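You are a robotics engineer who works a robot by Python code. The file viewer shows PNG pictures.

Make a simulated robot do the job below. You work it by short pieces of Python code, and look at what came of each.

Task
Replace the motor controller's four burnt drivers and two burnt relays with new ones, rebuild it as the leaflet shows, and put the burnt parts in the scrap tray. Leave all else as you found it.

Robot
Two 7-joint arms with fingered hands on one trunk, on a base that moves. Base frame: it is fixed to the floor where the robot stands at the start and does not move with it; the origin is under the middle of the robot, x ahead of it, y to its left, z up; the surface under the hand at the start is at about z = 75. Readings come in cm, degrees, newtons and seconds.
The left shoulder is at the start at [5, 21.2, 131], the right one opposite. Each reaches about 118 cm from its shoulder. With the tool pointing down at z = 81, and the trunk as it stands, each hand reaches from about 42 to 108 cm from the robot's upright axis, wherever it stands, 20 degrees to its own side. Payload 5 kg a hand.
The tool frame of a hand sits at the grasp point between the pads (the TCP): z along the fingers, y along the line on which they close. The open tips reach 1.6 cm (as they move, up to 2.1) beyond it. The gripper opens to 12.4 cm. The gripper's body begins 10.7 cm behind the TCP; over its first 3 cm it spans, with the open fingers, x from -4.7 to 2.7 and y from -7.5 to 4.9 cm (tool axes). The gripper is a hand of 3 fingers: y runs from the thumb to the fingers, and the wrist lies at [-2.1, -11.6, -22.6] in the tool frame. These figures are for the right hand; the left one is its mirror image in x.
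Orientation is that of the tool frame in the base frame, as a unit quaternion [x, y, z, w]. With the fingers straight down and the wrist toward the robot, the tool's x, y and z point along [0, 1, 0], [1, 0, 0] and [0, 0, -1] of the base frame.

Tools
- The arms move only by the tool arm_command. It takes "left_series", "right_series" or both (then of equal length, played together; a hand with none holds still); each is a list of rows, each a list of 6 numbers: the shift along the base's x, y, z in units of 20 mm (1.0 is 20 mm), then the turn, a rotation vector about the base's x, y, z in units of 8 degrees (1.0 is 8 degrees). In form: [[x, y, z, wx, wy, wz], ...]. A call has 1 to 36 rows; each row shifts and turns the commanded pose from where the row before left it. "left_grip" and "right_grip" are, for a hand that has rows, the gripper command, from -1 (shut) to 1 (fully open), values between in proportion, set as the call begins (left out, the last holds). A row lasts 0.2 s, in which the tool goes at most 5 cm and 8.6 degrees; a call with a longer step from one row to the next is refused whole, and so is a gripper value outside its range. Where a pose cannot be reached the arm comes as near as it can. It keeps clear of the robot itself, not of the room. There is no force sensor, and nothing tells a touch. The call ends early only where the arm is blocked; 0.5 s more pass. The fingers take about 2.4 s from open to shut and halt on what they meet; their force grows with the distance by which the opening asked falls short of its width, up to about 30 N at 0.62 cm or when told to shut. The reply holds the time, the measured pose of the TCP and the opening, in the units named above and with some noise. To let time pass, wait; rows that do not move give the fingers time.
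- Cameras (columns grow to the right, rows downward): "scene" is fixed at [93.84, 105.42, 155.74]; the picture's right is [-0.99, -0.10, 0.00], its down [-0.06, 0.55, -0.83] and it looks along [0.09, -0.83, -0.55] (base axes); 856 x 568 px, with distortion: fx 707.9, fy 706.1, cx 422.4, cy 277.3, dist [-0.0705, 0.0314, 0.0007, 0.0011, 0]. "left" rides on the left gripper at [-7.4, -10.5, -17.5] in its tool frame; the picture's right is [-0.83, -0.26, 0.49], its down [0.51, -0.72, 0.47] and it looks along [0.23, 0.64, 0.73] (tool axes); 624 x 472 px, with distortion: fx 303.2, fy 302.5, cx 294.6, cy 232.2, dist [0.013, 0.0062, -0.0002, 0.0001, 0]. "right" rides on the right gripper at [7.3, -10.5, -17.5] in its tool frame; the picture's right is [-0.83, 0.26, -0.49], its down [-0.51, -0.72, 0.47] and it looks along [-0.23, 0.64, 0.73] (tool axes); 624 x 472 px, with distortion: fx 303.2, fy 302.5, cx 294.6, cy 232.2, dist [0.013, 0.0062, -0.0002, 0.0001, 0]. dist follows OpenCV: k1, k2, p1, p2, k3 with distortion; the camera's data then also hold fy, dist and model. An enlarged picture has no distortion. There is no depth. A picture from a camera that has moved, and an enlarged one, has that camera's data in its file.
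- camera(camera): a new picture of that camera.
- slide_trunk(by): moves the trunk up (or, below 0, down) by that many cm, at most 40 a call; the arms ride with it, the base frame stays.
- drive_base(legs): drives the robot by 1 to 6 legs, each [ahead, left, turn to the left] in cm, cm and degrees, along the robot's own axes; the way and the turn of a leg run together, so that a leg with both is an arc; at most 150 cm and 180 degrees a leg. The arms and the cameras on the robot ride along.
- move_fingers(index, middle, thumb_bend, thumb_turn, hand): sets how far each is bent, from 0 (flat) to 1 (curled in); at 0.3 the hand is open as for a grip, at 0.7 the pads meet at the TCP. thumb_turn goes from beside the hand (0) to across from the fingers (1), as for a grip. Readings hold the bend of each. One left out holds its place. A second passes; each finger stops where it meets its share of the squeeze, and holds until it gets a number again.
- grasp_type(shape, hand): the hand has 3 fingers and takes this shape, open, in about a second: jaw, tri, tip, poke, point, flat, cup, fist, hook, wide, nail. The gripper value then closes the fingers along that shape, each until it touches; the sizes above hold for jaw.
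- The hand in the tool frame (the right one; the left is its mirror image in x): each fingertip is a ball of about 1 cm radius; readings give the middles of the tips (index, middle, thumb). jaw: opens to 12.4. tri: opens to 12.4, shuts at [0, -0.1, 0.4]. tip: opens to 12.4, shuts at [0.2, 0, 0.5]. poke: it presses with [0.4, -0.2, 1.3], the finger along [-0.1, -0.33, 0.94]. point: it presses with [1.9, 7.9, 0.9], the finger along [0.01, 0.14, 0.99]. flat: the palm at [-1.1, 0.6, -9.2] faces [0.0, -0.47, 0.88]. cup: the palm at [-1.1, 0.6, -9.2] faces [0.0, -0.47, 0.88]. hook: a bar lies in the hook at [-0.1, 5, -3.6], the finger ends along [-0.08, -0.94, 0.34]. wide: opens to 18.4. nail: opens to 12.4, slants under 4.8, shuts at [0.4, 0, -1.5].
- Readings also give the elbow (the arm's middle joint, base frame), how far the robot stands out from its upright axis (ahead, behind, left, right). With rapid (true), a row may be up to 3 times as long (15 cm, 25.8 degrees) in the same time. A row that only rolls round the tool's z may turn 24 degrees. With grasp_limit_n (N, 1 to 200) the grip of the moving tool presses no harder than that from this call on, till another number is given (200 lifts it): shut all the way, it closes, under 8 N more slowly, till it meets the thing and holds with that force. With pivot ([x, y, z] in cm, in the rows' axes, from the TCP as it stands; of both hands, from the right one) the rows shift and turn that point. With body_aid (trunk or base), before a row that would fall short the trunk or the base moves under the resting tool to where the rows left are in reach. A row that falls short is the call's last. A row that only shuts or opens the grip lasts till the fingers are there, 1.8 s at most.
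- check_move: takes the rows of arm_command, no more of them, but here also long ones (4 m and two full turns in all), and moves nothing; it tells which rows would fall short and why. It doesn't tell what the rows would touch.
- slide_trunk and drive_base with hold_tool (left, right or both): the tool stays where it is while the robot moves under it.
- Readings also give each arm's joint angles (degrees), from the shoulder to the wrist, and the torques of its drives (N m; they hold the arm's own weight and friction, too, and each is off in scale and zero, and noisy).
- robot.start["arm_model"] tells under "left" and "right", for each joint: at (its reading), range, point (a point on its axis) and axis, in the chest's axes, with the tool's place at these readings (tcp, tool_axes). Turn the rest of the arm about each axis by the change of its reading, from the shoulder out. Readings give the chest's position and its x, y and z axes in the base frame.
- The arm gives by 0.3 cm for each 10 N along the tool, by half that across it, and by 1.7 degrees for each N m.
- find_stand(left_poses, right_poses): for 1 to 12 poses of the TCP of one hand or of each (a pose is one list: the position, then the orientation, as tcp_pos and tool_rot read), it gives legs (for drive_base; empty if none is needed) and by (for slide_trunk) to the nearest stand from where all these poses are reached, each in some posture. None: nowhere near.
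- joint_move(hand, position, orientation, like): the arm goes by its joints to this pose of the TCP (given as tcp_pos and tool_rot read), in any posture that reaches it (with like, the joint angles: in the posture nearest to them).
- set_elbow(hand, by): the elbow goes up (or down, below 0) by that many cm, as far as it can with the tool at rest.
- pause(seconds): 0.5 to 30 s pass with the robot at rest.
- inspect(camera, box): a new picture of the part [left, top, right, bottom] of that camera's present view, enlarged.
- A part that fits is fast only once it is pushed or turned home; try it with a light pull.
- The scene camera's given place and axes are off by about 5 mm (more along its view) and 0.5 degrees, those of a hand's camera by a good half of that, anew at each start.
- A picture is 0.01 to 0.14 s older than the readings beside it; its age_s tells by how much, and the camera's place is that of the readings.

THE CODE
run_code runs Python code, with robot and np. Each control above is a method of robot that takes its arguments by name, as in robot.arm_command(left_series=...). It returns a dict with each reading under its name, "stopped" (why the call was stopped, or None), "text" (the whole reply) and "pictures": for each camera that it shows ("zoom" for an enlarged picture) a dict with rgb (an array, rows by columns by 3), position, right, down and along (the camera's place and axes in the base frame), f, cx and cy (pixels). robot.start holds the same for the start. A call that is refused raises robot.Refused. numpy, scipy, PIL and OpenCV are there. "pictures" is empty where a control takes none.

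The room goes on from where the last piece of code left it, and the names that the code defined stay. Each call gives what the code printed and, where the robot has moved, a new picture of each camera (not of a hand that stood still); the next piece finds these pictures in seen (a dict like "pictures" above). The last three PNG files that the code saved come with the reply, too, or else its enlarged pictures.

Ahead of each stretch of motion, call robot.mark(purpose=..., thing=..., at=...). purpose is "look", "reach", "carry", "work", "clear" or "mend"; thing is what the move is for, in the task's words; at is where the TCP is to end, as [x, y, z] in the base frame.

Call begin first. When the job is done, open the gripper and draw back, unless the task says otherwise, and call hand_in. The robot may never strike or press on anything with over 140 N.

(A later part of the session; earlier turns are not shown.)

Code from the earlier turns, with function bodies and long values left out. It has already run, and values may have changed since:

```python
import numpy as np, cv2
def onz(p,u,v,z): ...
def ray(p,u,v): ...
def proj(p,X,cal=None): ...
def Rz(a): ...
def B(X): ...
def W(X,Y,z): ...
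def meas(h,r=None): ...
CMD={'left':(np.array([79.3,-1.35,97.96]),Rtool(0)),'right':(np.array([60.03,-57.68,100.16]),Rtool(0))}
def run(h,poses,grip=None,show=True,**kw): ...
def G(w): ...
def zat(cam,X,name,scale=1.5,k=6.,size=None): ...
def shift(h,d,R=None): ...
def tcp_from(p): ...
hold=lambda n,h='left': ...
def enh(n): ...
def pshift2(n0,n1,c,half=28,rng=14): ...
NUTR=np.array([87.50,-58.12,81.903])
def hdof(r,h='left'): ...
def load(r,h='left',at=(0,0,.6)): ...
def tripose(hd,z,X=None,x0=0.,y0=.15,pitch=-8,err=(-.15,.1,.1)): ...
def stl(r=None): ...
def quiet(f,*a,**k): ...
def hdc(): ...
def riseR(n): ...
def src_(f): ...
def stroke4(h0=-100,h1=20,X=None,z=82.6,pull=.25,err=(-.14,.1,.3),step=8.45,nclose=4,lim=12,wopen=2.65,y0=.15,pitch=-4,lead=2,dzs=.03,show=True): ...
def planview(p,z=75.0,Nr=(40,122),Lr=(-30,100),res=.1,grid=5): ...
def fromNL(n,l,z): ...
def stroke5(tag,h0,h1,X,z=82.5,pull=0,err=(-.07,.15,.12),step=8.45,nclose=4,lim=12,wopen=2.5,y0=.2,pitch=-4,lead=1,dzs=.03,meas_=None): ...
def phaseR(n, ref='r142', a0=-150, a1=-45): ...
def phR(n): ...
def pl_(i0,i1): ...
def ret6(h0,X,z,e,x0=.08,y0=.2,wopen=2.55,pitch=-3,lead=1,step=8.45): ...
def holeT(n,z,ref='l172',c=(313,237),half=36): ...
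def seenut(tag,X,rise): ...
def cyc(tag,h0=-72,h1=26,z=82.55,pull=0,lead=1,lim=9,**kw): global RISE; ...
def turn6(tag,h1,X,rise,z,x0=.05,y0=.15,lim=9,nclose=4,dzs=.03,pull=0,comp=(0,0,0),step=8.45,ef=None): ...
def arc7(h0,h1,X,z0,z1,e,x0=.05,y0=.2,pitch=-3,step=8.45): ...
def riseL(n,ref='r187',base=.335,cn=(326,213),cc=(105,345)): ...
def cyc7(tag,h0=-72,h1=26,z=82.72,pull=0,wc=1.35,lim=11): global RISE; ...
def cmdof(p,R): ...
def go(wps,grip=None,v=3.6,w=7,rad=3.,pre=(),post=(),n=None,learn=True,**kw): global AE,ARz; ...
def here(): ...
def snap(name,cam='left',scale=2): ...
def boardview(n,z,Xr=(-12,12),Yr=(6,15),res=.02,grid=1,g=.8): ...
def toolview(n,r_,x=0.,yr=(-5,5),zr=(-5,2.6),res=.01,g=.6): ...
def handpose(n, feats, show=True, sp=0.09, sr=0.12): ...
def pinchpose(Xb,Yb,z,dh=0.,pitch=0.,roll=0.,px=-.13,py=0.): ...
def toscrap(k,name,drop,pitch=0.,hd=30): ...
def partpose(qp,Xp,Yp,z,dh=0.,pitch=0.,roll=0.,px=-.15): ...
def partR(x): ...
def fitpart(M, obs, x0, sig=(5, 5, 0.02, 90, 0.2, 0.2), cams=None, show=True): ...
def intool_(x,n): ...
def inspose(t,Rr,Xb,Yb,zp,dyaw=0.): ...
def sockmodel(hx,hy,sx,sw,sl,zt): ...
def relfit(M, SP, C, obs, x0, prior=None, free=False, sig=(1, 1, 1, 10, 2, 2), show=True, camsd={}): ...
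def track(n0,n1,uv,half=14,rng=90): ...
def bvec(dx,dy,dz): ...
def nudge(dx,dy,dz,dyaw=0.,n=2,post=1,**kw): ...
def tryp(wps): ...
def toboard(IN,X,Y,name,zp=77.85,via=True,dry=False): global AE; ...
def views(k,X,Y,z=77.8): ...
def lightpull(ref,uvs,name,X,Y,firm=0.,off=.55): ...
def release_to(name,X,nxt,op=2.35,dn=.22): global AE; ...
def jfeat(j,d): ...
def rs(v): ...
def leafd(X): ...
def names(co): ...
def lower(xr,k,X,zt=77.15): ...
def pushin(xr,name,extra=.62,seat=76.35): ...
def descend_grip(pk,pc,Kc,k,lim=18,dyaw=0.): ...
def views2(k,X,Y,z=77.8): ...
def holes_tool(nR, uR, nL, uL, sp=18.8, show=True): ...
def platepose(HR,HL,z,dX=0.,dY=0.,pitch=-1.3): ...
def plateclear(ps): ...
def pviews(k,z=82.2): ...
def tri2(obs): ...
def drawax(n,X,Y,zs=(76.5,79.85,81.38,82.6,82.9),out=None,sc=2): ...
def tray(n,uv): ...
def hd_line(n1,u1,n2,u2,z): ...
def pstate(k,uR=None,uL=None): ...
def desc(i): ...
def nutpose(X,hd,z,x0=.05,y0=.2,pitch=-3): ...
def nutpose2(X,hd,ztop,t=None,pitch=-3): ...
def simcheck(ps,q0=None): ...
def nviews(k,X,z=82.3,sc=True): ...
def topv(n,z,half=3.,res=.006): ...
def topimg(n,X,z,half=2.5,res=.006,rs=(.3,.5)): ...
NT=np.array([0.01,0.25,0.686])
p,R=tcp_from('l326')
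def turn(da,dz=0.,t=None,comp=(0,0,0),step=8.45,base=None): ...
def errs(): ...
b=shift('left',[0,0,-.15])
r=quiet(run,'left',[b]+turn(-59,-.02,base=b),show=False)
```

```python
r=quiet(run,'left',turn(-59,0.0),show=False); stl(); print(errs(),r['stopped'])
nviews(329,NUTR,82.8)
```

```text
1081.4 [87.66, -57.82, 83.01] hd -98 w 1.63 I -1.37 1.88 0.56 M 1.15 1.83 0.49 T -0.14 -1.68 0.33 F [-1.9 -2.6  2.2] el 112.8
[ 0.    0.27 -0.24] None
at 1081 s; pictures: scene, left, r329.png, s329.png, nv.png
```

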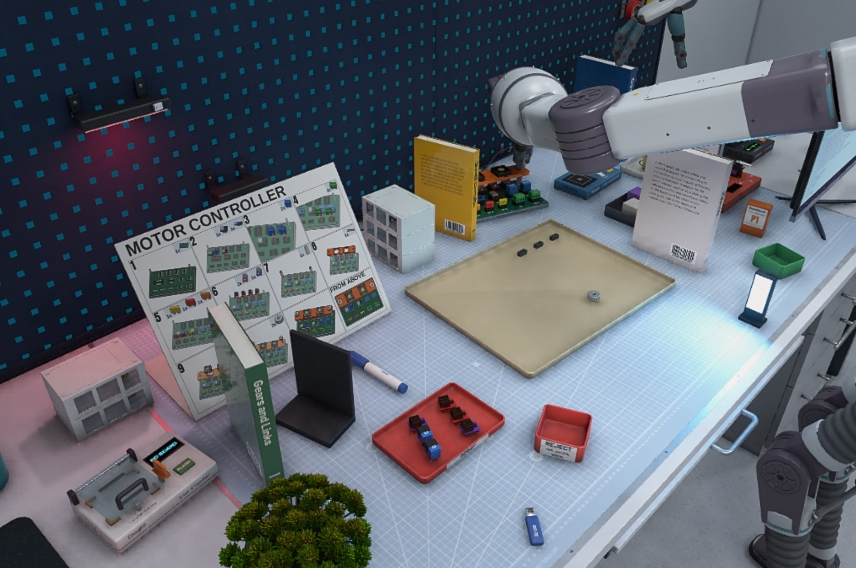

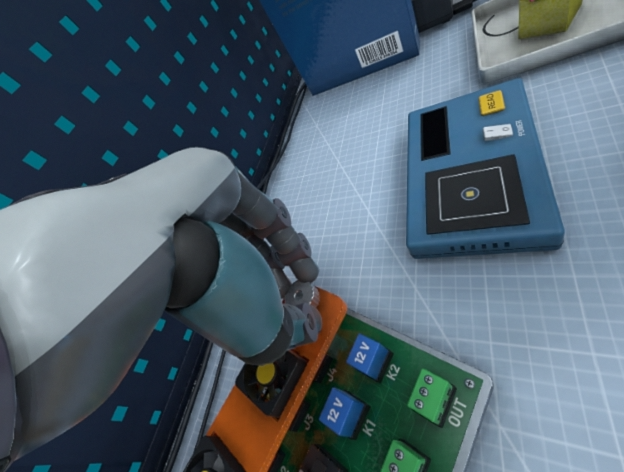

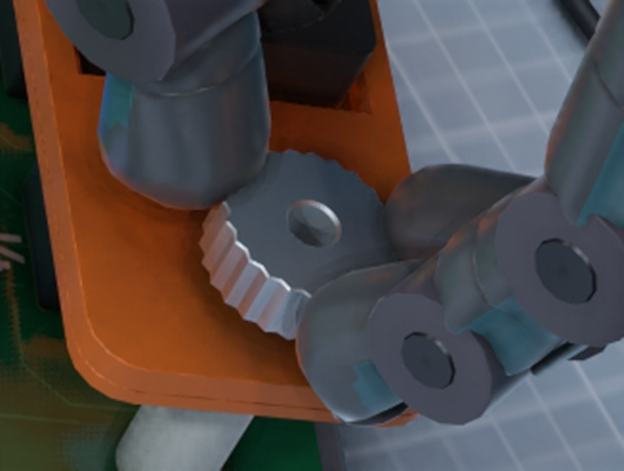

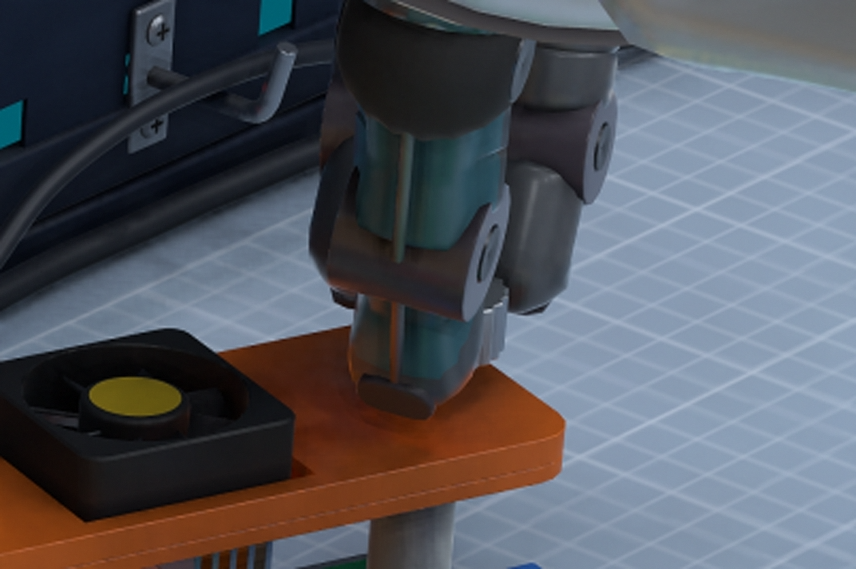

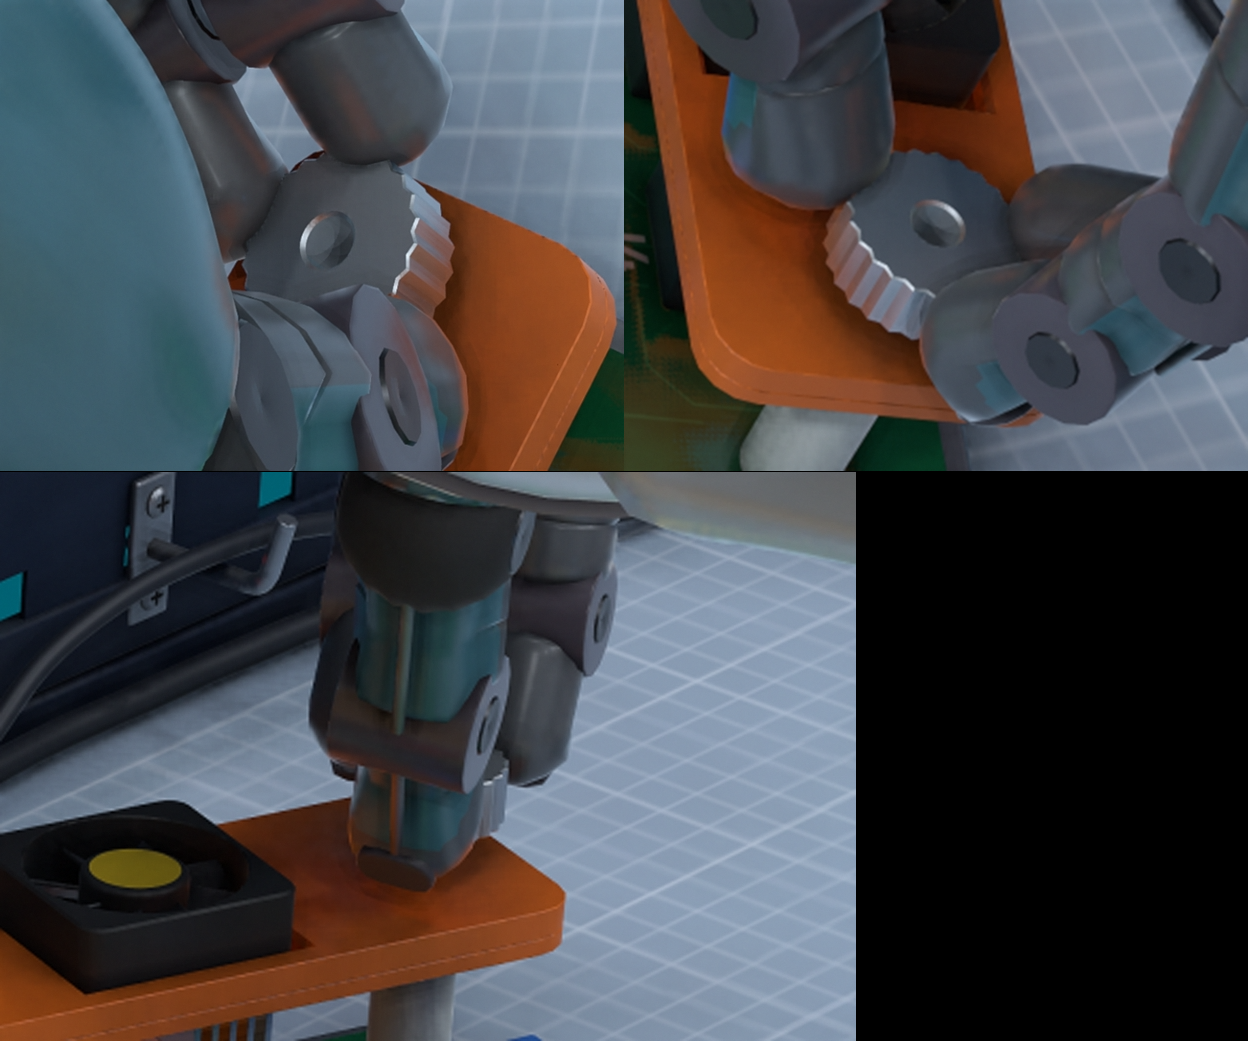

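```python
def ER(h): return np.array([0.0,np.interp(h,[-100,-39,20],[.26,.35,.36]),-.41])
def arcE(h0,h1,X,z0,z1,E,x0=.03,y0=.22,pitch=-3,step=8.45,de=(0,0,0)):
    n=int(np.ceil(abs(h1-h0)/step-1e-6)); return [tripose(h,z,X,x0,y0,pitch,E(h)+np.array(de)) for h,z in zip(np.linspace(h0,h1,n+1)[1:],np.linspace(z0,z1,n+1)[1:])]
def riseS(n,ref='s330'):
    zat('scene',np.array([NUTR[0],NUTR[1],82.3]),n,1.,20)
    if n==ref: return 0.
    d=pshift2(ref,n,(535,430),30,20); e=pshift2(ref,n,(440,287),14,36); return round(float(d[1]-e[1])/56.1,3),d,e
robot.mark(purpose='work',thing='right thumb nut',at=list(np.round(nutpose2(NUTR,20,82.2)[0],1)))
r=quiet(run,'left',hold(1)+arcE(hdc(),20,NUTR,82.9,82.85,ER,y0=.18),grip=G(2.8),show=False); stl(); print(errs())
riseS('s330'); h_,t,e=seenut('l330',NUTR,.36); print(B(h_),t,e); zat('right',NUTR,'r330',1.,14)
```

```text
1085.9 [87.5, -57.99, 82.84] hd 20 w 2.65 I -1.25 2.46 0.5 M 1.15 2.45 0.53 T 0.04 -2.46 0.41 F [ 0.8  0.7 -1.4] el 111.57
[ 0.06  0.5  -0.42]
weak match 0.43855440616607666
[11.331 11.063 82.264] [-1.    -1.582  0.65 ] [-0.054  0.444 -0.264]
at 1086 s; pictures: scene, left, s330.png, l330.png, r330.png
```

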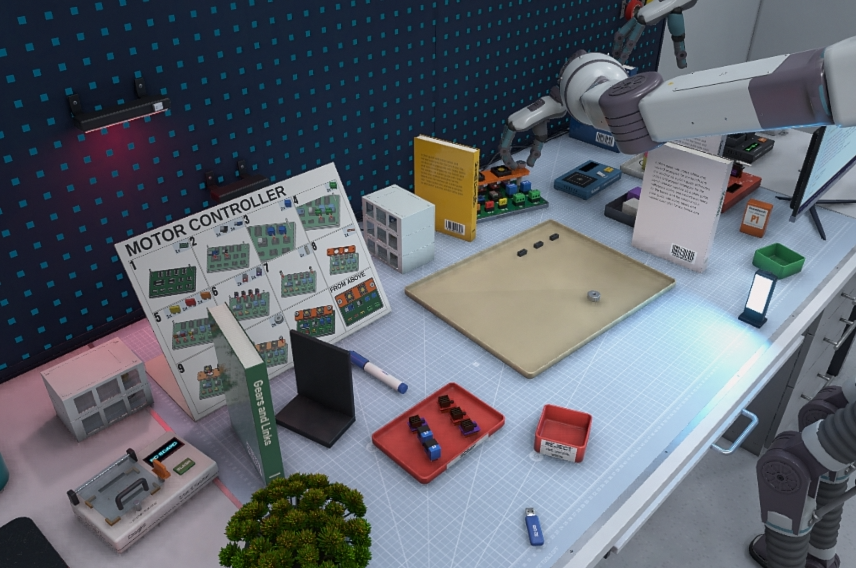

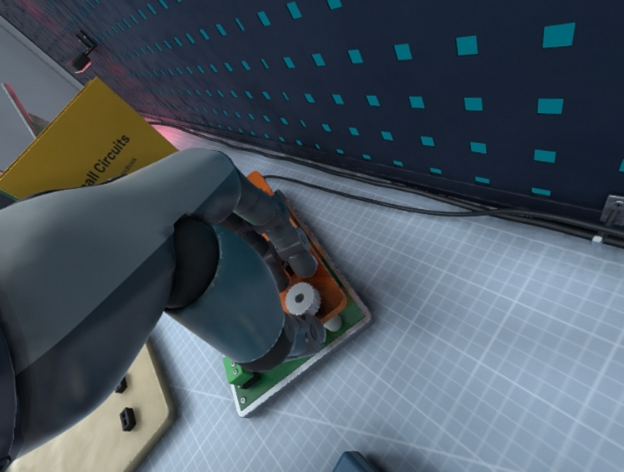

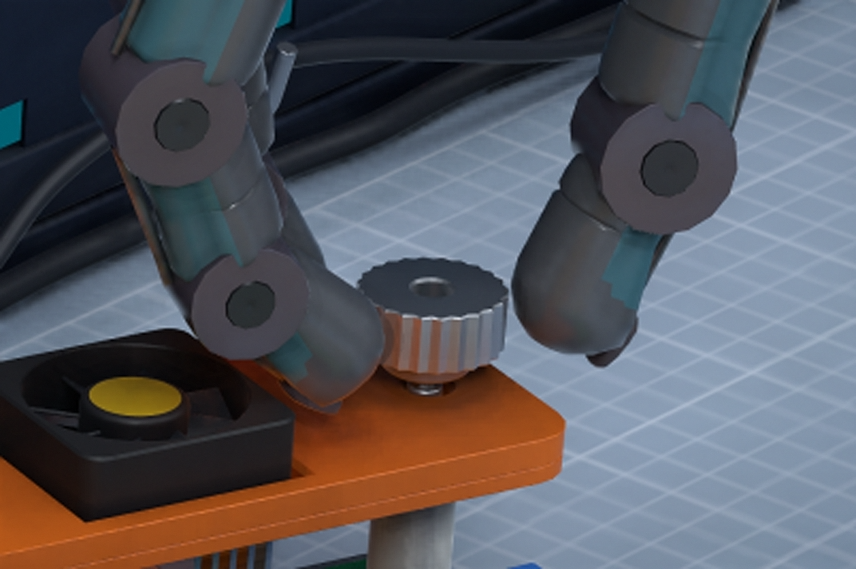

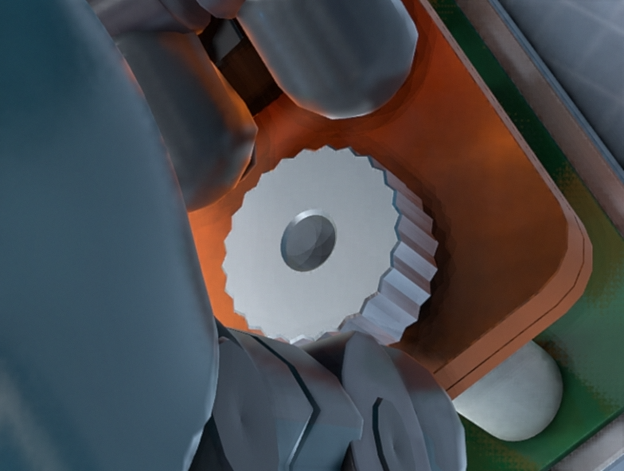

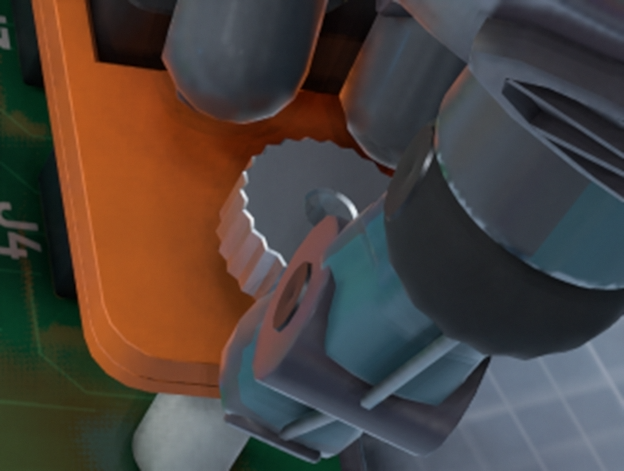

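```python
print('fan corners',B(onz('s330',293,415,81.56)),B(onz('s330',183,329,81.56)),B(onz('s330',291,478,80.44)))
p,R=meas('left')
def ontool(n,uv,ax,val):
    o,d=ray(n,*uv); o=R.T@(o-p); d=R.T@d; return o+d*(val-o[ax])/d[ax]
hub=ontool('s330',(250,305),0,2.2); print('hub',hub,B(p+R@hub)); print('nail',ontool('s330',(290,388),0,1.3),ontool('s330',(337,411),0,1.3))
for h in (20,10,0,-20,-60,-90,-100):
    pp,RR=nutpose(NUTR,h,82.5,.03,.18); print(h,[np.round(B(pp+RR@np.array(t)),2) for t in([1.2,2.45,.5],[-1.22,2.45,.5],[0,-2.46,.4],[1.2,hub[1],hub[2]])])
```

```text
fan corners [ 5.566  8.441 81.56 ] [ 5.646 12.071 81.56 ] [ 5.609  8.428 80.44 ]
hub [ 2.2    4.19  -0.308] [ 4.977  9.038 83.36 ]
nail [1.3   2.943 1.619] [1.3   2.07  2.081]
20 [array([ 6.96,  9.79, 82.13]), array([ 7.43, 12.16, 82.13]), array([12.01, 10.01, 81.97]), array([ 5.29, 10.12, 83.03])]
10 [array([ 6.87, 10.23, 82.13]), array([ 7.75, 12.48, 82.13]), array([11.88,  9.56, 81.97]), array([ 5.29, 10.84, 83.03])]
0 [array([ 6.86, 10.67, 82.13]), array([ 8.12, 12.74, 82.13]), array([11.68,  9.15, 81.97]), array([ 5.42, 11.55, 83.03])]
-20 [array([ 7.08, 11.53, 82.13]), array([ 8.97, 13.04, 82.13]), array([11.08,  8.45, 81.97]), array([ 6.02, 12.85, 83.03])]
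-60 [array([ 8.29, 12.78, 82.13]), array([10.71, 12.73, 82.13]), array([ 9.38,  7.85, 81.97]), array([ 8.33, 14.48, 83.03])]
-90 [array([ 9.58, 13.04, 82.13]), array([11.65, 11.78, 82.13]), array([ 8.06,  8.22, 81.97]), array([10.46, 14.48, 83.03])]
-100 [array([10.02, 12.97, 82.13]), array([11.84, 11.37, 82.13]), array([ 7.68,  8.49, 81.97]), array([11.14, 14.24, 83.03])]
at 1086 s; pictures: none, as the robot has not moved
```

```python
RS=0.   # descent since s330
def tcycle(tag,z,press=.12,h0=20,h1=-98,wc=1.35,lim=11,zback=None):
    global RS
    robot.mark(purpose='work',thing='right thumb nut',at=list(np.round(nutpose(NUTR,h1,z)[0],1)))
    ps=arcE(h0,h1,NUTR,z-press,z-press-.03,ER)
    r=quiet(run,'left',hold(2)+ps,grip=G(wc),grasp_limit_n=lim,show=False); f,tz=load(r)
    print(tag,'stroke: w',r['left_grip_width'],'F',np.round(f,1),'tz %.3f'%tz,'err',errs(),'hd %.1f'%hdof(r),r['stopped'])
    if r['stopped'] or np.hypot(*f[:2])>6.5: return False
    zb=max(z-.03,82.55) if zback is None else zback
    r=quiet(run,'left',hold(1)+arcE(h1,h0,NUTR,zb+.05,zb,ER,y0=.18,de=(0.02,.06,0)),grip=G(2.8),show=False)
    v,d,e=riseS('s'+tag); RS=v
    Xr=np.array([NUTR[0],NUTR[1],82.26+v]); zat('left',Xr,'l'+tag,1.,6); h_,sc_=holeT('l'+tag,Xr[2],ref='l330',c=(309,240)); p_,R_=tcp_from('l'+tag)
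    print('   t',r['t'],'nut dz',v,'board px',d,'nut in tool',np.round(R_.T@(h_-p_),2),'match %.2f'%sc_,'err',errs())
    return not r['stopped'] and np.linalg.norm(d)<6
h_=onz('l330',309,240,82.26); p_,R_=tcp_from('l330'); print(R_.T@(h_-p_))
for i in range(3):
    if not tcycle('33%d'%(i+1),82.86+RS): break
```

```text
[-0.004  0.163  0.745]
331 stroke: w 1.82 F [-2.4 -3.8 -1.6] tz -0.069 err [ 0.15  0.2  -0.37] hd -97.6 None
   t 1094.4 nut dz -0.033 board px [-0.02  0.03] nut in tool [-0.04  0.13  0.69] match 0.99 err [ 0.02  0.47 -0.33]
332 stroke: w 1.8 F [-2.5 -3.5 -0.4] tz -0.028 err [ 0.07  0.36 -0.22] hd -97.8 None
   t 1102.8 nut dz -0.068 board px [-0.03  0.02] nut in tool [0.02 0.13 0.69] match 0.99 err [ 0.03  0.37 -0.21]
333 stroke: w 1.68 F [-1.4 -6.   0. ] tz 0.162 err [-0.06  0.21  0.1 ] hd -98.0 None
   t 1111.1 nut dz -0.101 board px [0.   0.03] nut in tool [0.   0.08 0.89] match 0.99 err [ 0.13  0.5  -0.21]
at 1111 s; pictures: scene, l332.png, s333.png, l333.png
```

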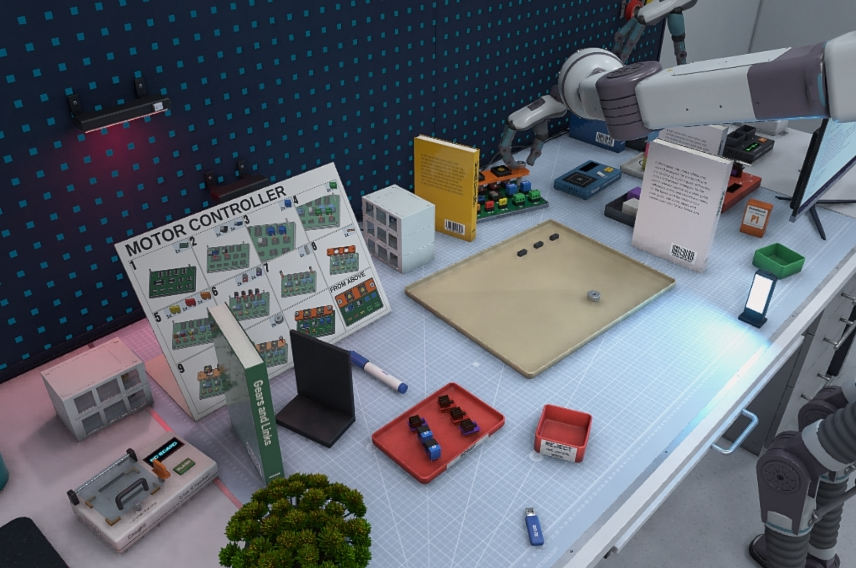

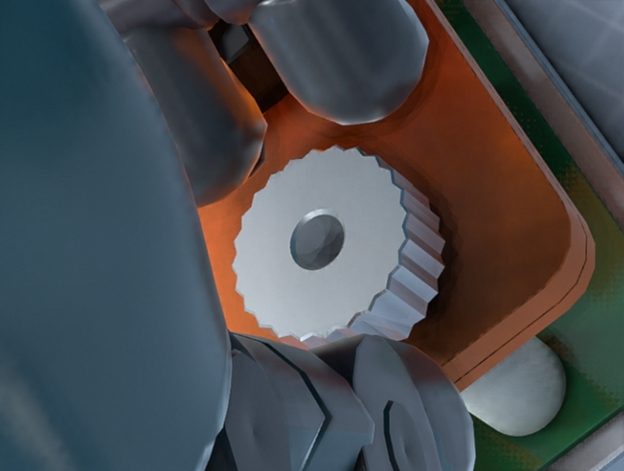

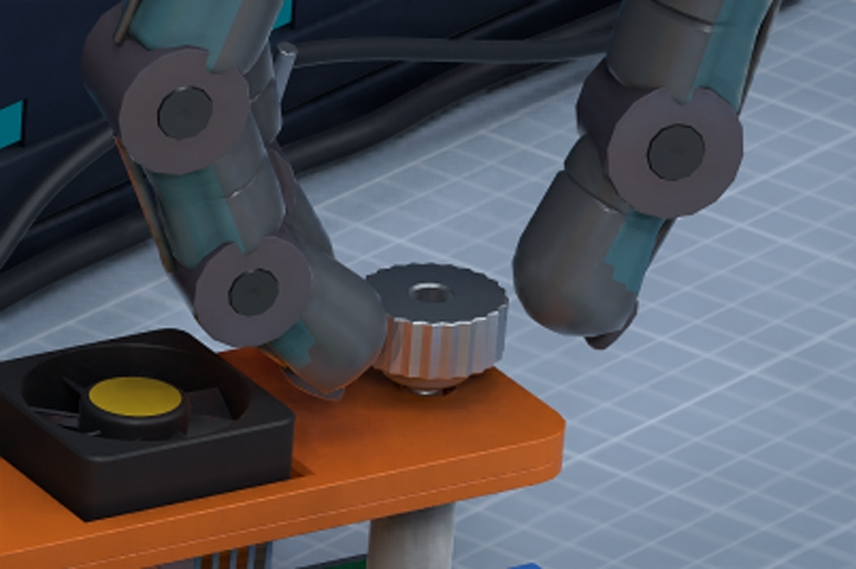

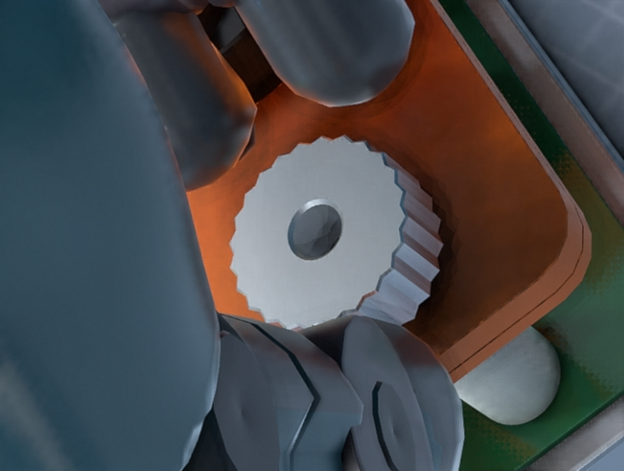

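```python
EZ=-.19
def ER(h): return np.array([0.02,np.interp(h,[-100,-39,20],[.24,.35,.38]),EZ+np.interp(h,[-100,20],[.05,0])])
def tcycle(tag,h0=20,h1=-98,wc=1.35,lim=11,gap=.6,ret=True):
    global RS,EZ
    z=82.26+RS+gap
    robot.mark(purpose='work',thing='right thumb nut',at=list(np.round(nutpose(NUTR,h1,z)[0],1)))
    p1=(np.append(CMD['left'][0][:2],z-ER(h0)[2]),CMD['left'][1])
    ps=arcE(h0,h1,NUTR,z,z-.04,ER,x0=.06,y0=.29)
    r=quiet(run,'left',[p1,p1]+ps,grip=G(wc),grasp_limit_n=lim,show=False); f,tz=load(r); e1=errs()
    print(tag,'stroke: w',r['left_grip_width'],'F',np.round(f,1),'tz %.3f'%tz,'err',e1,'hd %.1f'%hdof(r),r['stopped'],'el',r['left_elbow'][2])
    if r['stopped'] or np.hypot(*f[:2])>6.5: return False
    if not ret: return True
    zb=max(z-.03,82.55)
    r=quiet(run,'left',hold(1)+arcE(h1,h0,NUTR,zb+.05,zb,ER,y0=.23,de=(0.02,.06,0)),grip=G(2.8),show=False)
    v,d,e=riseS('s'+tag); dv=v-RS; RS=v
    Xr=np.array([NUTR[0],NUTR[1],82.26+v]); zat('left',Xr,'l'+tag,1.,6); h_,sc_=holeT('l'+tag,Xr[2],ref='l330',c=(309,240)); p_,R_=tcp_from('l'+tag)
    EZ=.4*EZ+.6*(.5*errs()[2]+.5*(p_[2]-.04-CMD['left'][0][2]))
    print('   t',r['t'],'nut dz',v,'step %.3f'%dv,'board px',d,'nut in tool',np.round(R_.T@(h_-p_),2),'match %.2f'%sc_,'err',errs(),'EZ %.2f'%EZ)
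    return not r['stopped'] and np.linalg.norm(d)<6 and dv<-.022
for i in range(4):
    if not tcycle('33%d'%(i+4)): break
```

```text
334 stroke: w 1.83 F [-6.3 -8.3  0.4] tz 0.175 err [ 0.06  0.25 -0.14] hd -98.0 None el 115.44
at 1115 s; pictures: scene, left
```

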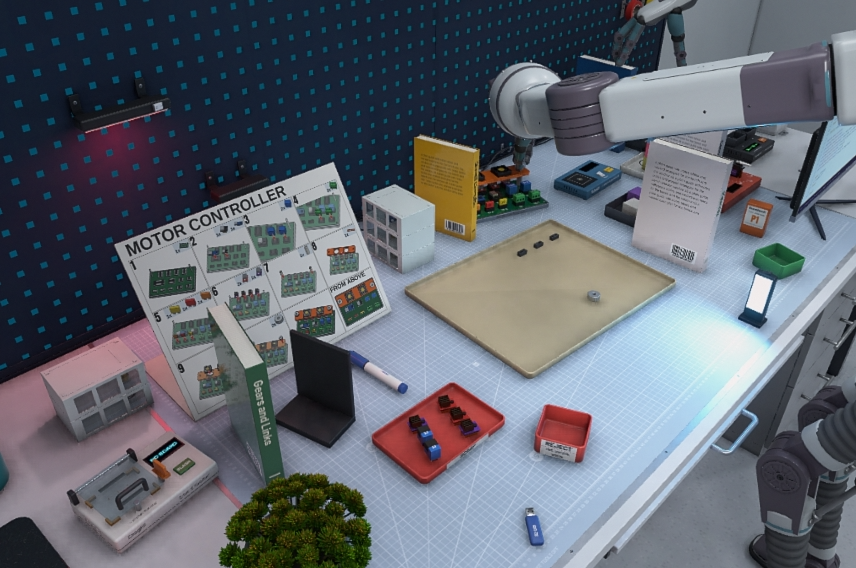

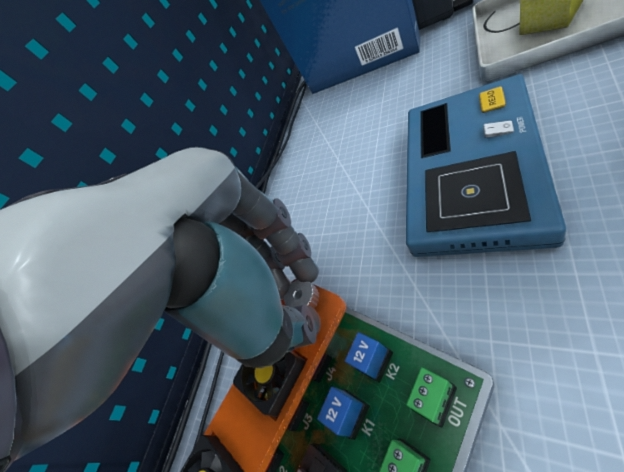

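```python
def ER(h): return np.array([0.02,np.interp(h,[-100,-39,20],[.27,.35,.38]),EZ+np.interp(h,[-100,20],[.05,0])])
def tback(tag,h0=20,gap=.6):
    global RS,EZ
    zb=max(82.26+RS+gap-.03,82.55)
    r=quiet(run,'left',hold(1)+arcE(hdc(),h0,NUTR,zb+.05,zb,ER,x0=.02,y0=.22,de=(0.02,.06,0)),grip=G(2.8),show=False)
    v,d,e=riseS('s'+tag); dv=v-RS; RS=v
    Xr=np.array([NUTR[0],NUTR[1],82.26+v]); zat('left',Xr,'l'+tag,1.,6); h_,sc_=holeT('l'+tag,Xr[2],ref='l330',c=(309,240)); p_,R_=tcp_from('l'+tag)
    EZ=.4*EZ+.6*(.5*errs()[2]+.5*(p_[2]-.04-CMD['left'][0][2]))
    print('   t',r['t'],'nut dz',v,'step %.3f'%dv,'board px',d,'nut in tool',np.round(R_.T@(h_-p_),2),'match %.2f'%sc_,'err',errs(),'EZ %.2f'%EZ)
    return not r['stopped'] and np.linalg.norm(d)<6 and dv<-.022
tback('334')
```

```text
t 1119.1 nut dz -0.132 step -0.031 board px [ 0.1  -0.01] nut in tool [-0.03  0.22  0.51] match 0.99 err [-0.14  0.31 -0.2 ] EZ -0.24
at 1119 s; pictures: scene, left, s334.png, l334.png
```

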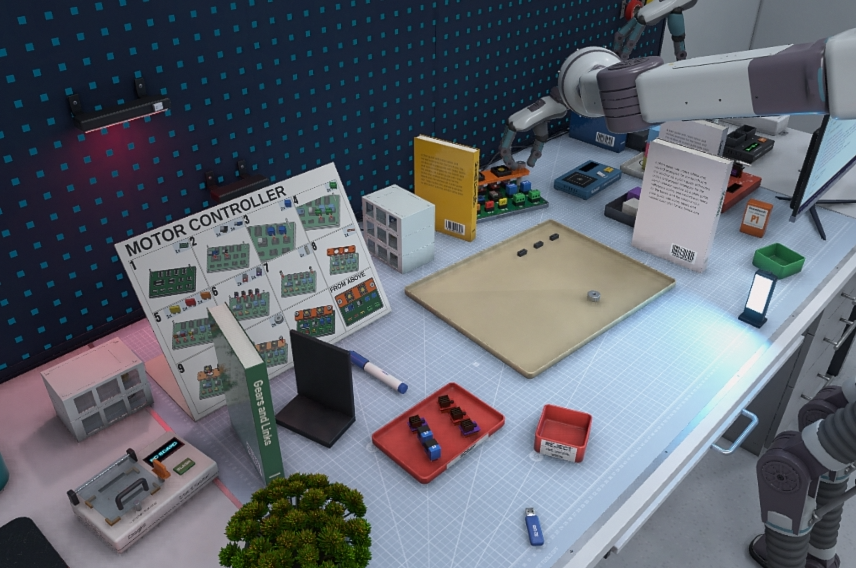

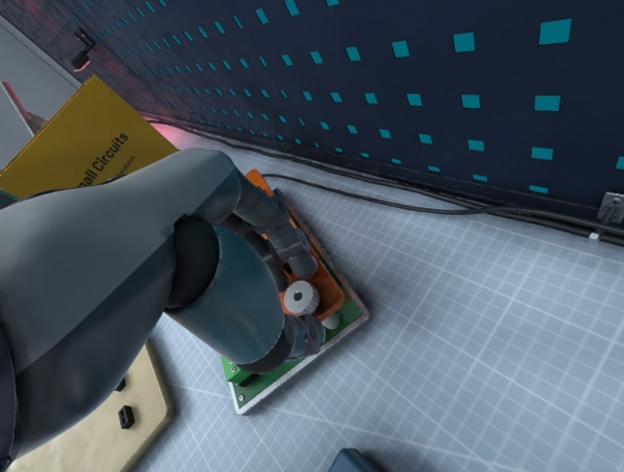

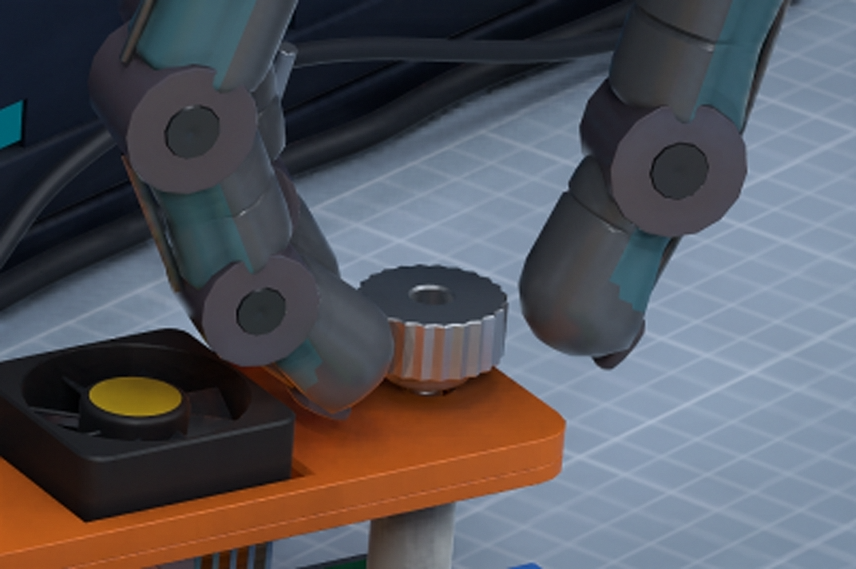

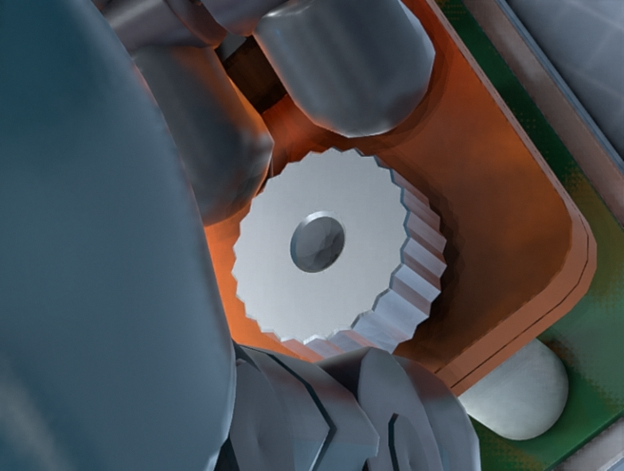

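```python
def tstroke(tag,h1=-98,wc=1.35,lim=11,gap=.6,close=True):
    z=82.26+RS+gap; h0=hdc()
    robot.mark(purpose='work',thing='right thumb nut',at=list(np.round(nutpose(NUTR,h1,z)[0],1)))
    p1=(np.append(CMD['left'][0][:2],z-ER(h0)[2]),CMD['left'][1])
    ps=arcE(h0,h1,NUTR,z,z-.04*abs(h1-h0)/118,ER,x0=.0,y0=.2)
    r=quiet(run,'left',([p1,p1] if close else [])+ps,grip=G(wc),grasp_limit_n=lim,show=False); f,tz=load(r); e1=errs()
    print(tag,'stroke: w',r['left_grip_width'],'F',np.round(f,1),'tz %.3f'%tz,'err',e1,'hd %.1f'%hdof(r),r['stopped'],'el',r['left_elbow'][2])
    return not(r['stopped'] or np.hypot(*f[:2])>6.5)
riseR('s334r')
for i in range(4):
    t='33%d'%(i+5)
    if not(tstroke(t) and tback(t)): break
riseR('s338r')
```

```text
rise s334r 0.279 [10.14  4.02] [ 8.42 -2.33]
335 stroke: w 1.95 F [-1.  -2.8  0. ] tz -0.042 err [ 0.09  0.18 -0.21] hd -98.2 None el 116.17
   t 1127.6 nut dz -0.163 step -0.031 board px [0.08 0.03] nut in tool [0.05 0.14 0.52] match 0.98 err [ 0.04  0.32 -0.31] EZ -0.30
336 stroke: w 1.86 F [-1.7 -3.7  0.7] tz -0.068 err [-0.04  0.29 -0.18] hd -97.8 None el 116.84
   t 1136.4 nut dz -0.194 step -0.031 board px [0.05 0.02] nut in tool [-0.03  0.17  0.55] match 0.98 err [ 0.03  0.4  -0.32] EZ -0.33
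337 stroke: w 1.82 F [ 0.7 -2.7  1.4] tz 0.150 err [-0.1   0.26 -0.13] hd -97.7 None el 117.27
   t 1145.0 nut dz -0.23 step -0.036 board px [-0.22 -0.24] nut in tool [0.2  0.23 0.74] match 0.98 err [-0.02  0.22 -0.24] EZ -0.28
338 stroke: w 1.86 F [ 1.4 -1.9  2.1] tz 0.023 err [ 0.01  0.26 -0.31] hd -97.8 None el 118.25
   t 1153.6 nut dz -0.264 step -0.034 board px [-1.07 -0.37] nut in tool [0.02 0.25 0.47] match 0.97 err [-0.06  0.37 -0.24] EZ -0.33
   rise s338r 0.125 [9.14 3.56] [6.4  3.37]
at 1154 s; pictures: scene, s338.png, l338.png, s338r.png
```

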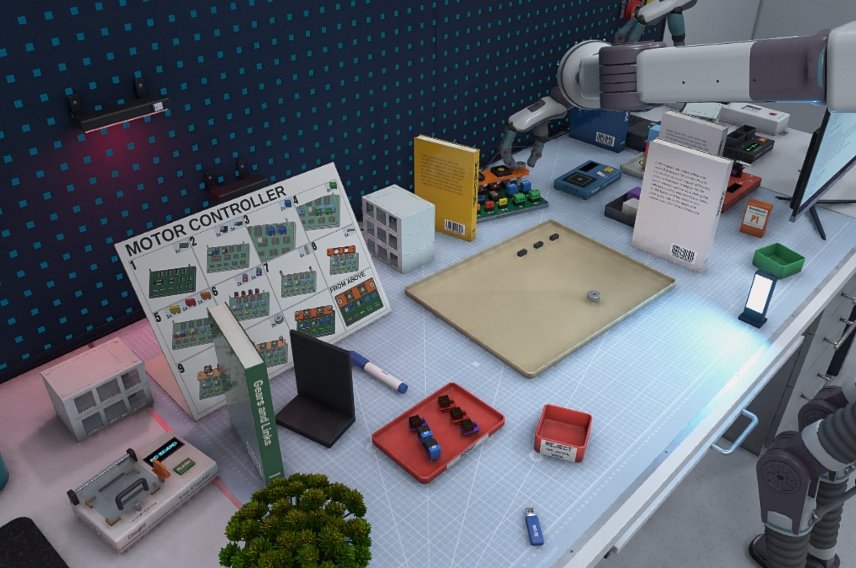

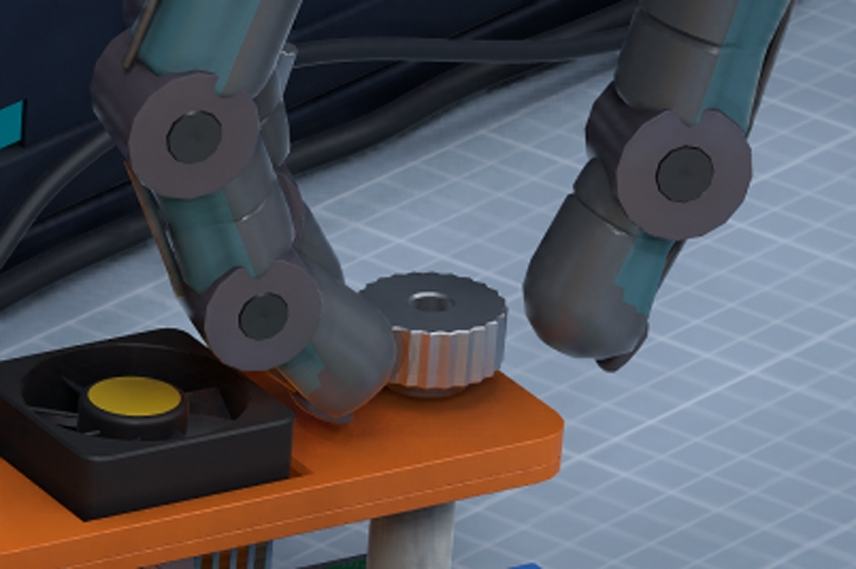

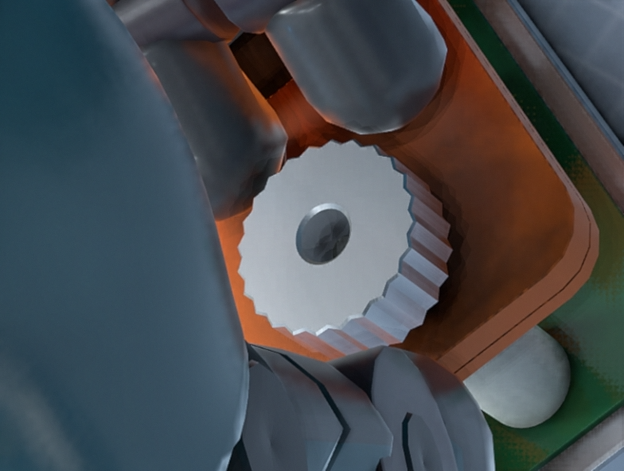

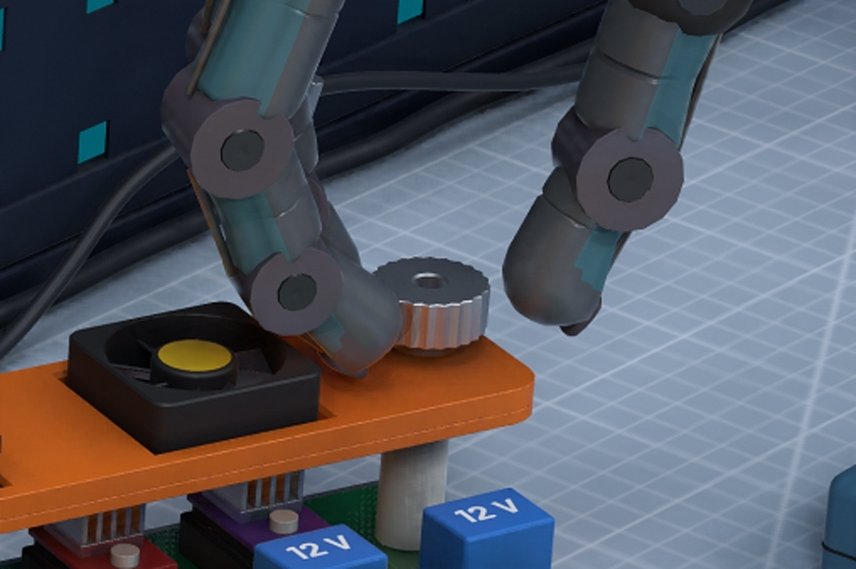

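```python
for i in range(3):
    t='%d'%(339+i); g=max(.62,82.58-82.26-RS)
    if not(tstroke(t,gap=g) and tback(t,gap=g+.03)): break
riseR('s341r')
```

```text
339 stroke: w 1.62 F [-0.1 -1.9  0.9] tz -0.091 err [-0.02  0.23 -0.41] hd -98.1 None el 118.41
   t 1162.2 nut dz -0.311 step -0.047 board px [-5.98 -1.02] nut in tool [0.08 0.23 0.51] match 0.97 err [ 0.08  0.3  -0.41] EZ -0.41
   rise s341r 0.078 [5.24 3.29] [7.77 4.96]
at 1162 s; pictures: scene, s339.png, l339.png, s341r.png
```

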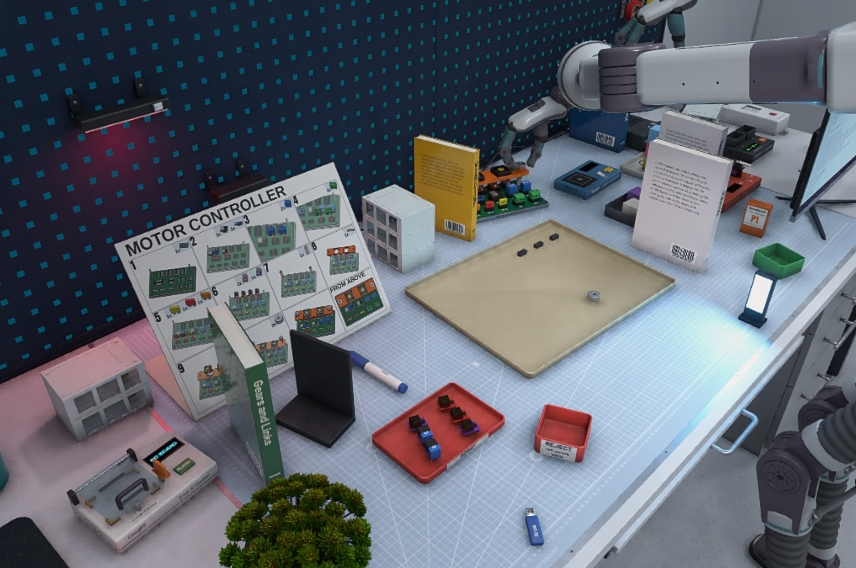

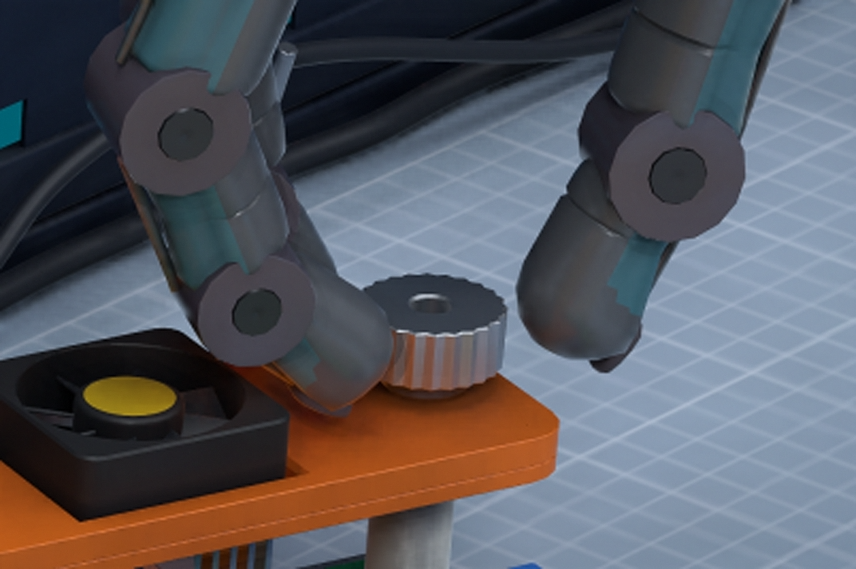

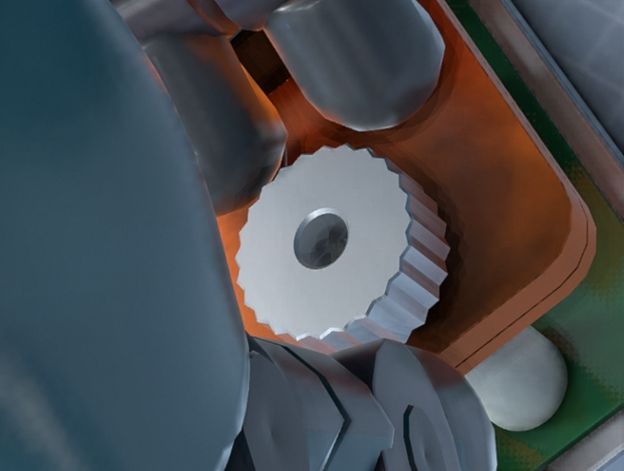

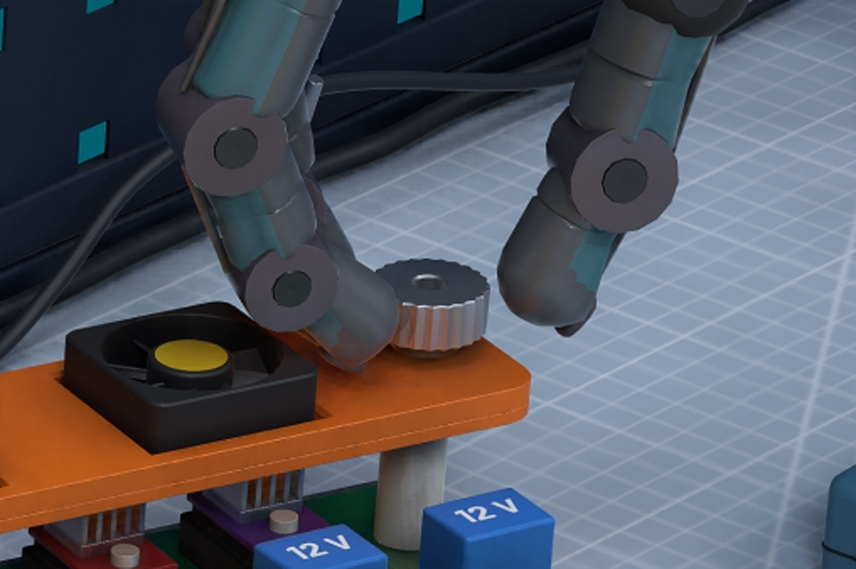

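```python
def riseS(n,ref='s330'):
    zat('scene',np.array([NUTR[0],NUTR[1],82.3]),n,1.,20)
    d=pshift2(ref,n,(410,540),14,12); e=pshift2(ref,n,(440,287),14,36); return round(float(-e[1])/56.1,3),d,e
RS=riseS('s339')[0]; print(RS)
def ER(h): return np.array([0.02,np.interp(h,[-100,-39,20],[.27,.35,.36]),EZ])
for i in range(2):
    t='%d'%(340+i); g=82.62-82.26-RS
    if not(tstroke(t,gap=g) and tback(t,gap=g+.03)): break
```

```text
-0.292
340 stroke: w 1.74 F [ 1.3 -2.1 -0.6] tz 0.086 err [ 0.05  0.18 -0.4 ] hd -97.7 None el 118.16
   t 1170.7 nut dz -0.325 step -0.033 board px [-4.8  -0.86] nut in tool [0.12 0.31 0.86] match 0.96 err [-0.08  0.38 -0.45] EZ -0.39
341 stroke: w 1.66 F [-1.1 -2.1  1.3] tz -0.034 err [ 0.05  0.16 -0.33] hd -97.7 None el 118.42
   t 1179.5 nut dz -0.351 step -0.026 board px [-5.58 -1.06] nut in tool [0.16 0.3  0.87] match 0.94 err [-0.03  0.27 -0.25] EZ -0.32
at 1179 s; pictures: scene, l340.png, s341.png, l341.png
```

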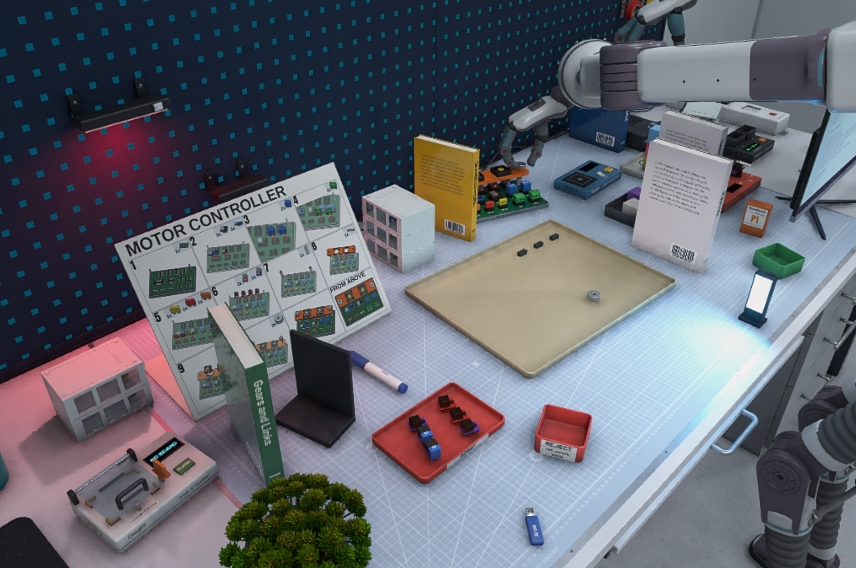

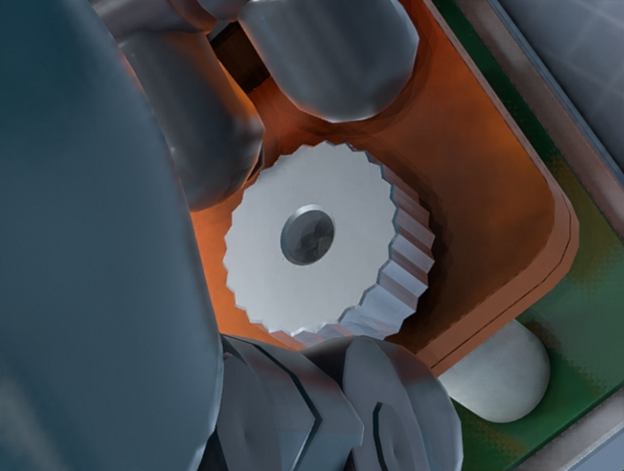

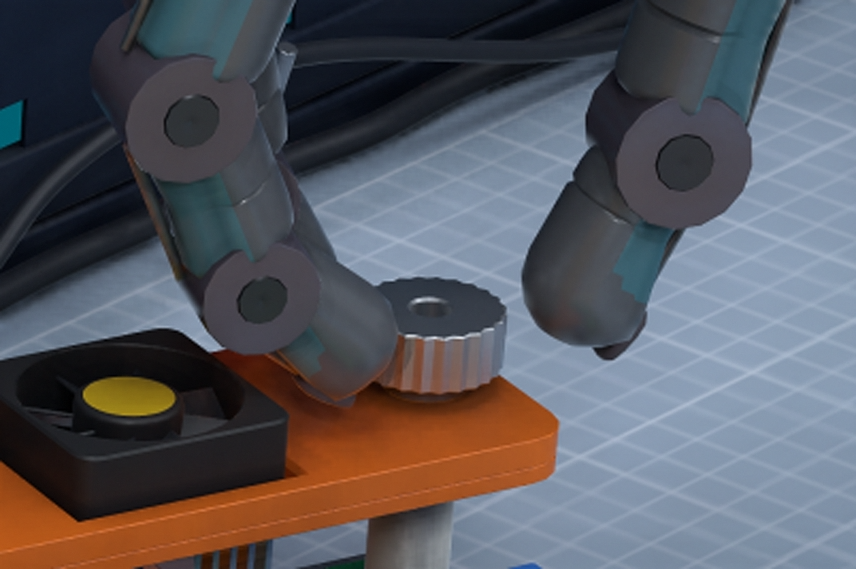

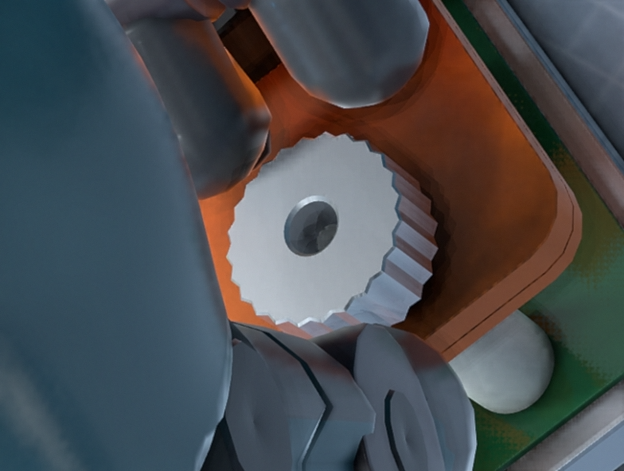

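```python
g=82.55-82.26-RS
if tstroke('342',gap=g): tback('342',gap=g+.06)
zat('scene',NUTR-[0,0,.8],'s342z',1.,40)
```

```text
342 stroke: w 1.87 F [ 0.1 -0.1  6.4] tz 0.034 err [0.07 0.22 0.24] hd -97.9 None el 118.76
   t 1187.6 nut dz -0.358 step -0.007 board px [-6.03 -0.23] nut in tool [0.25 0.22 0.91] match 0.95 err [ 0.05  0.17 -0.03] EZ -0.18
at 1188 s; pictures: scene, s342.png, l342.png, s342z.png
```

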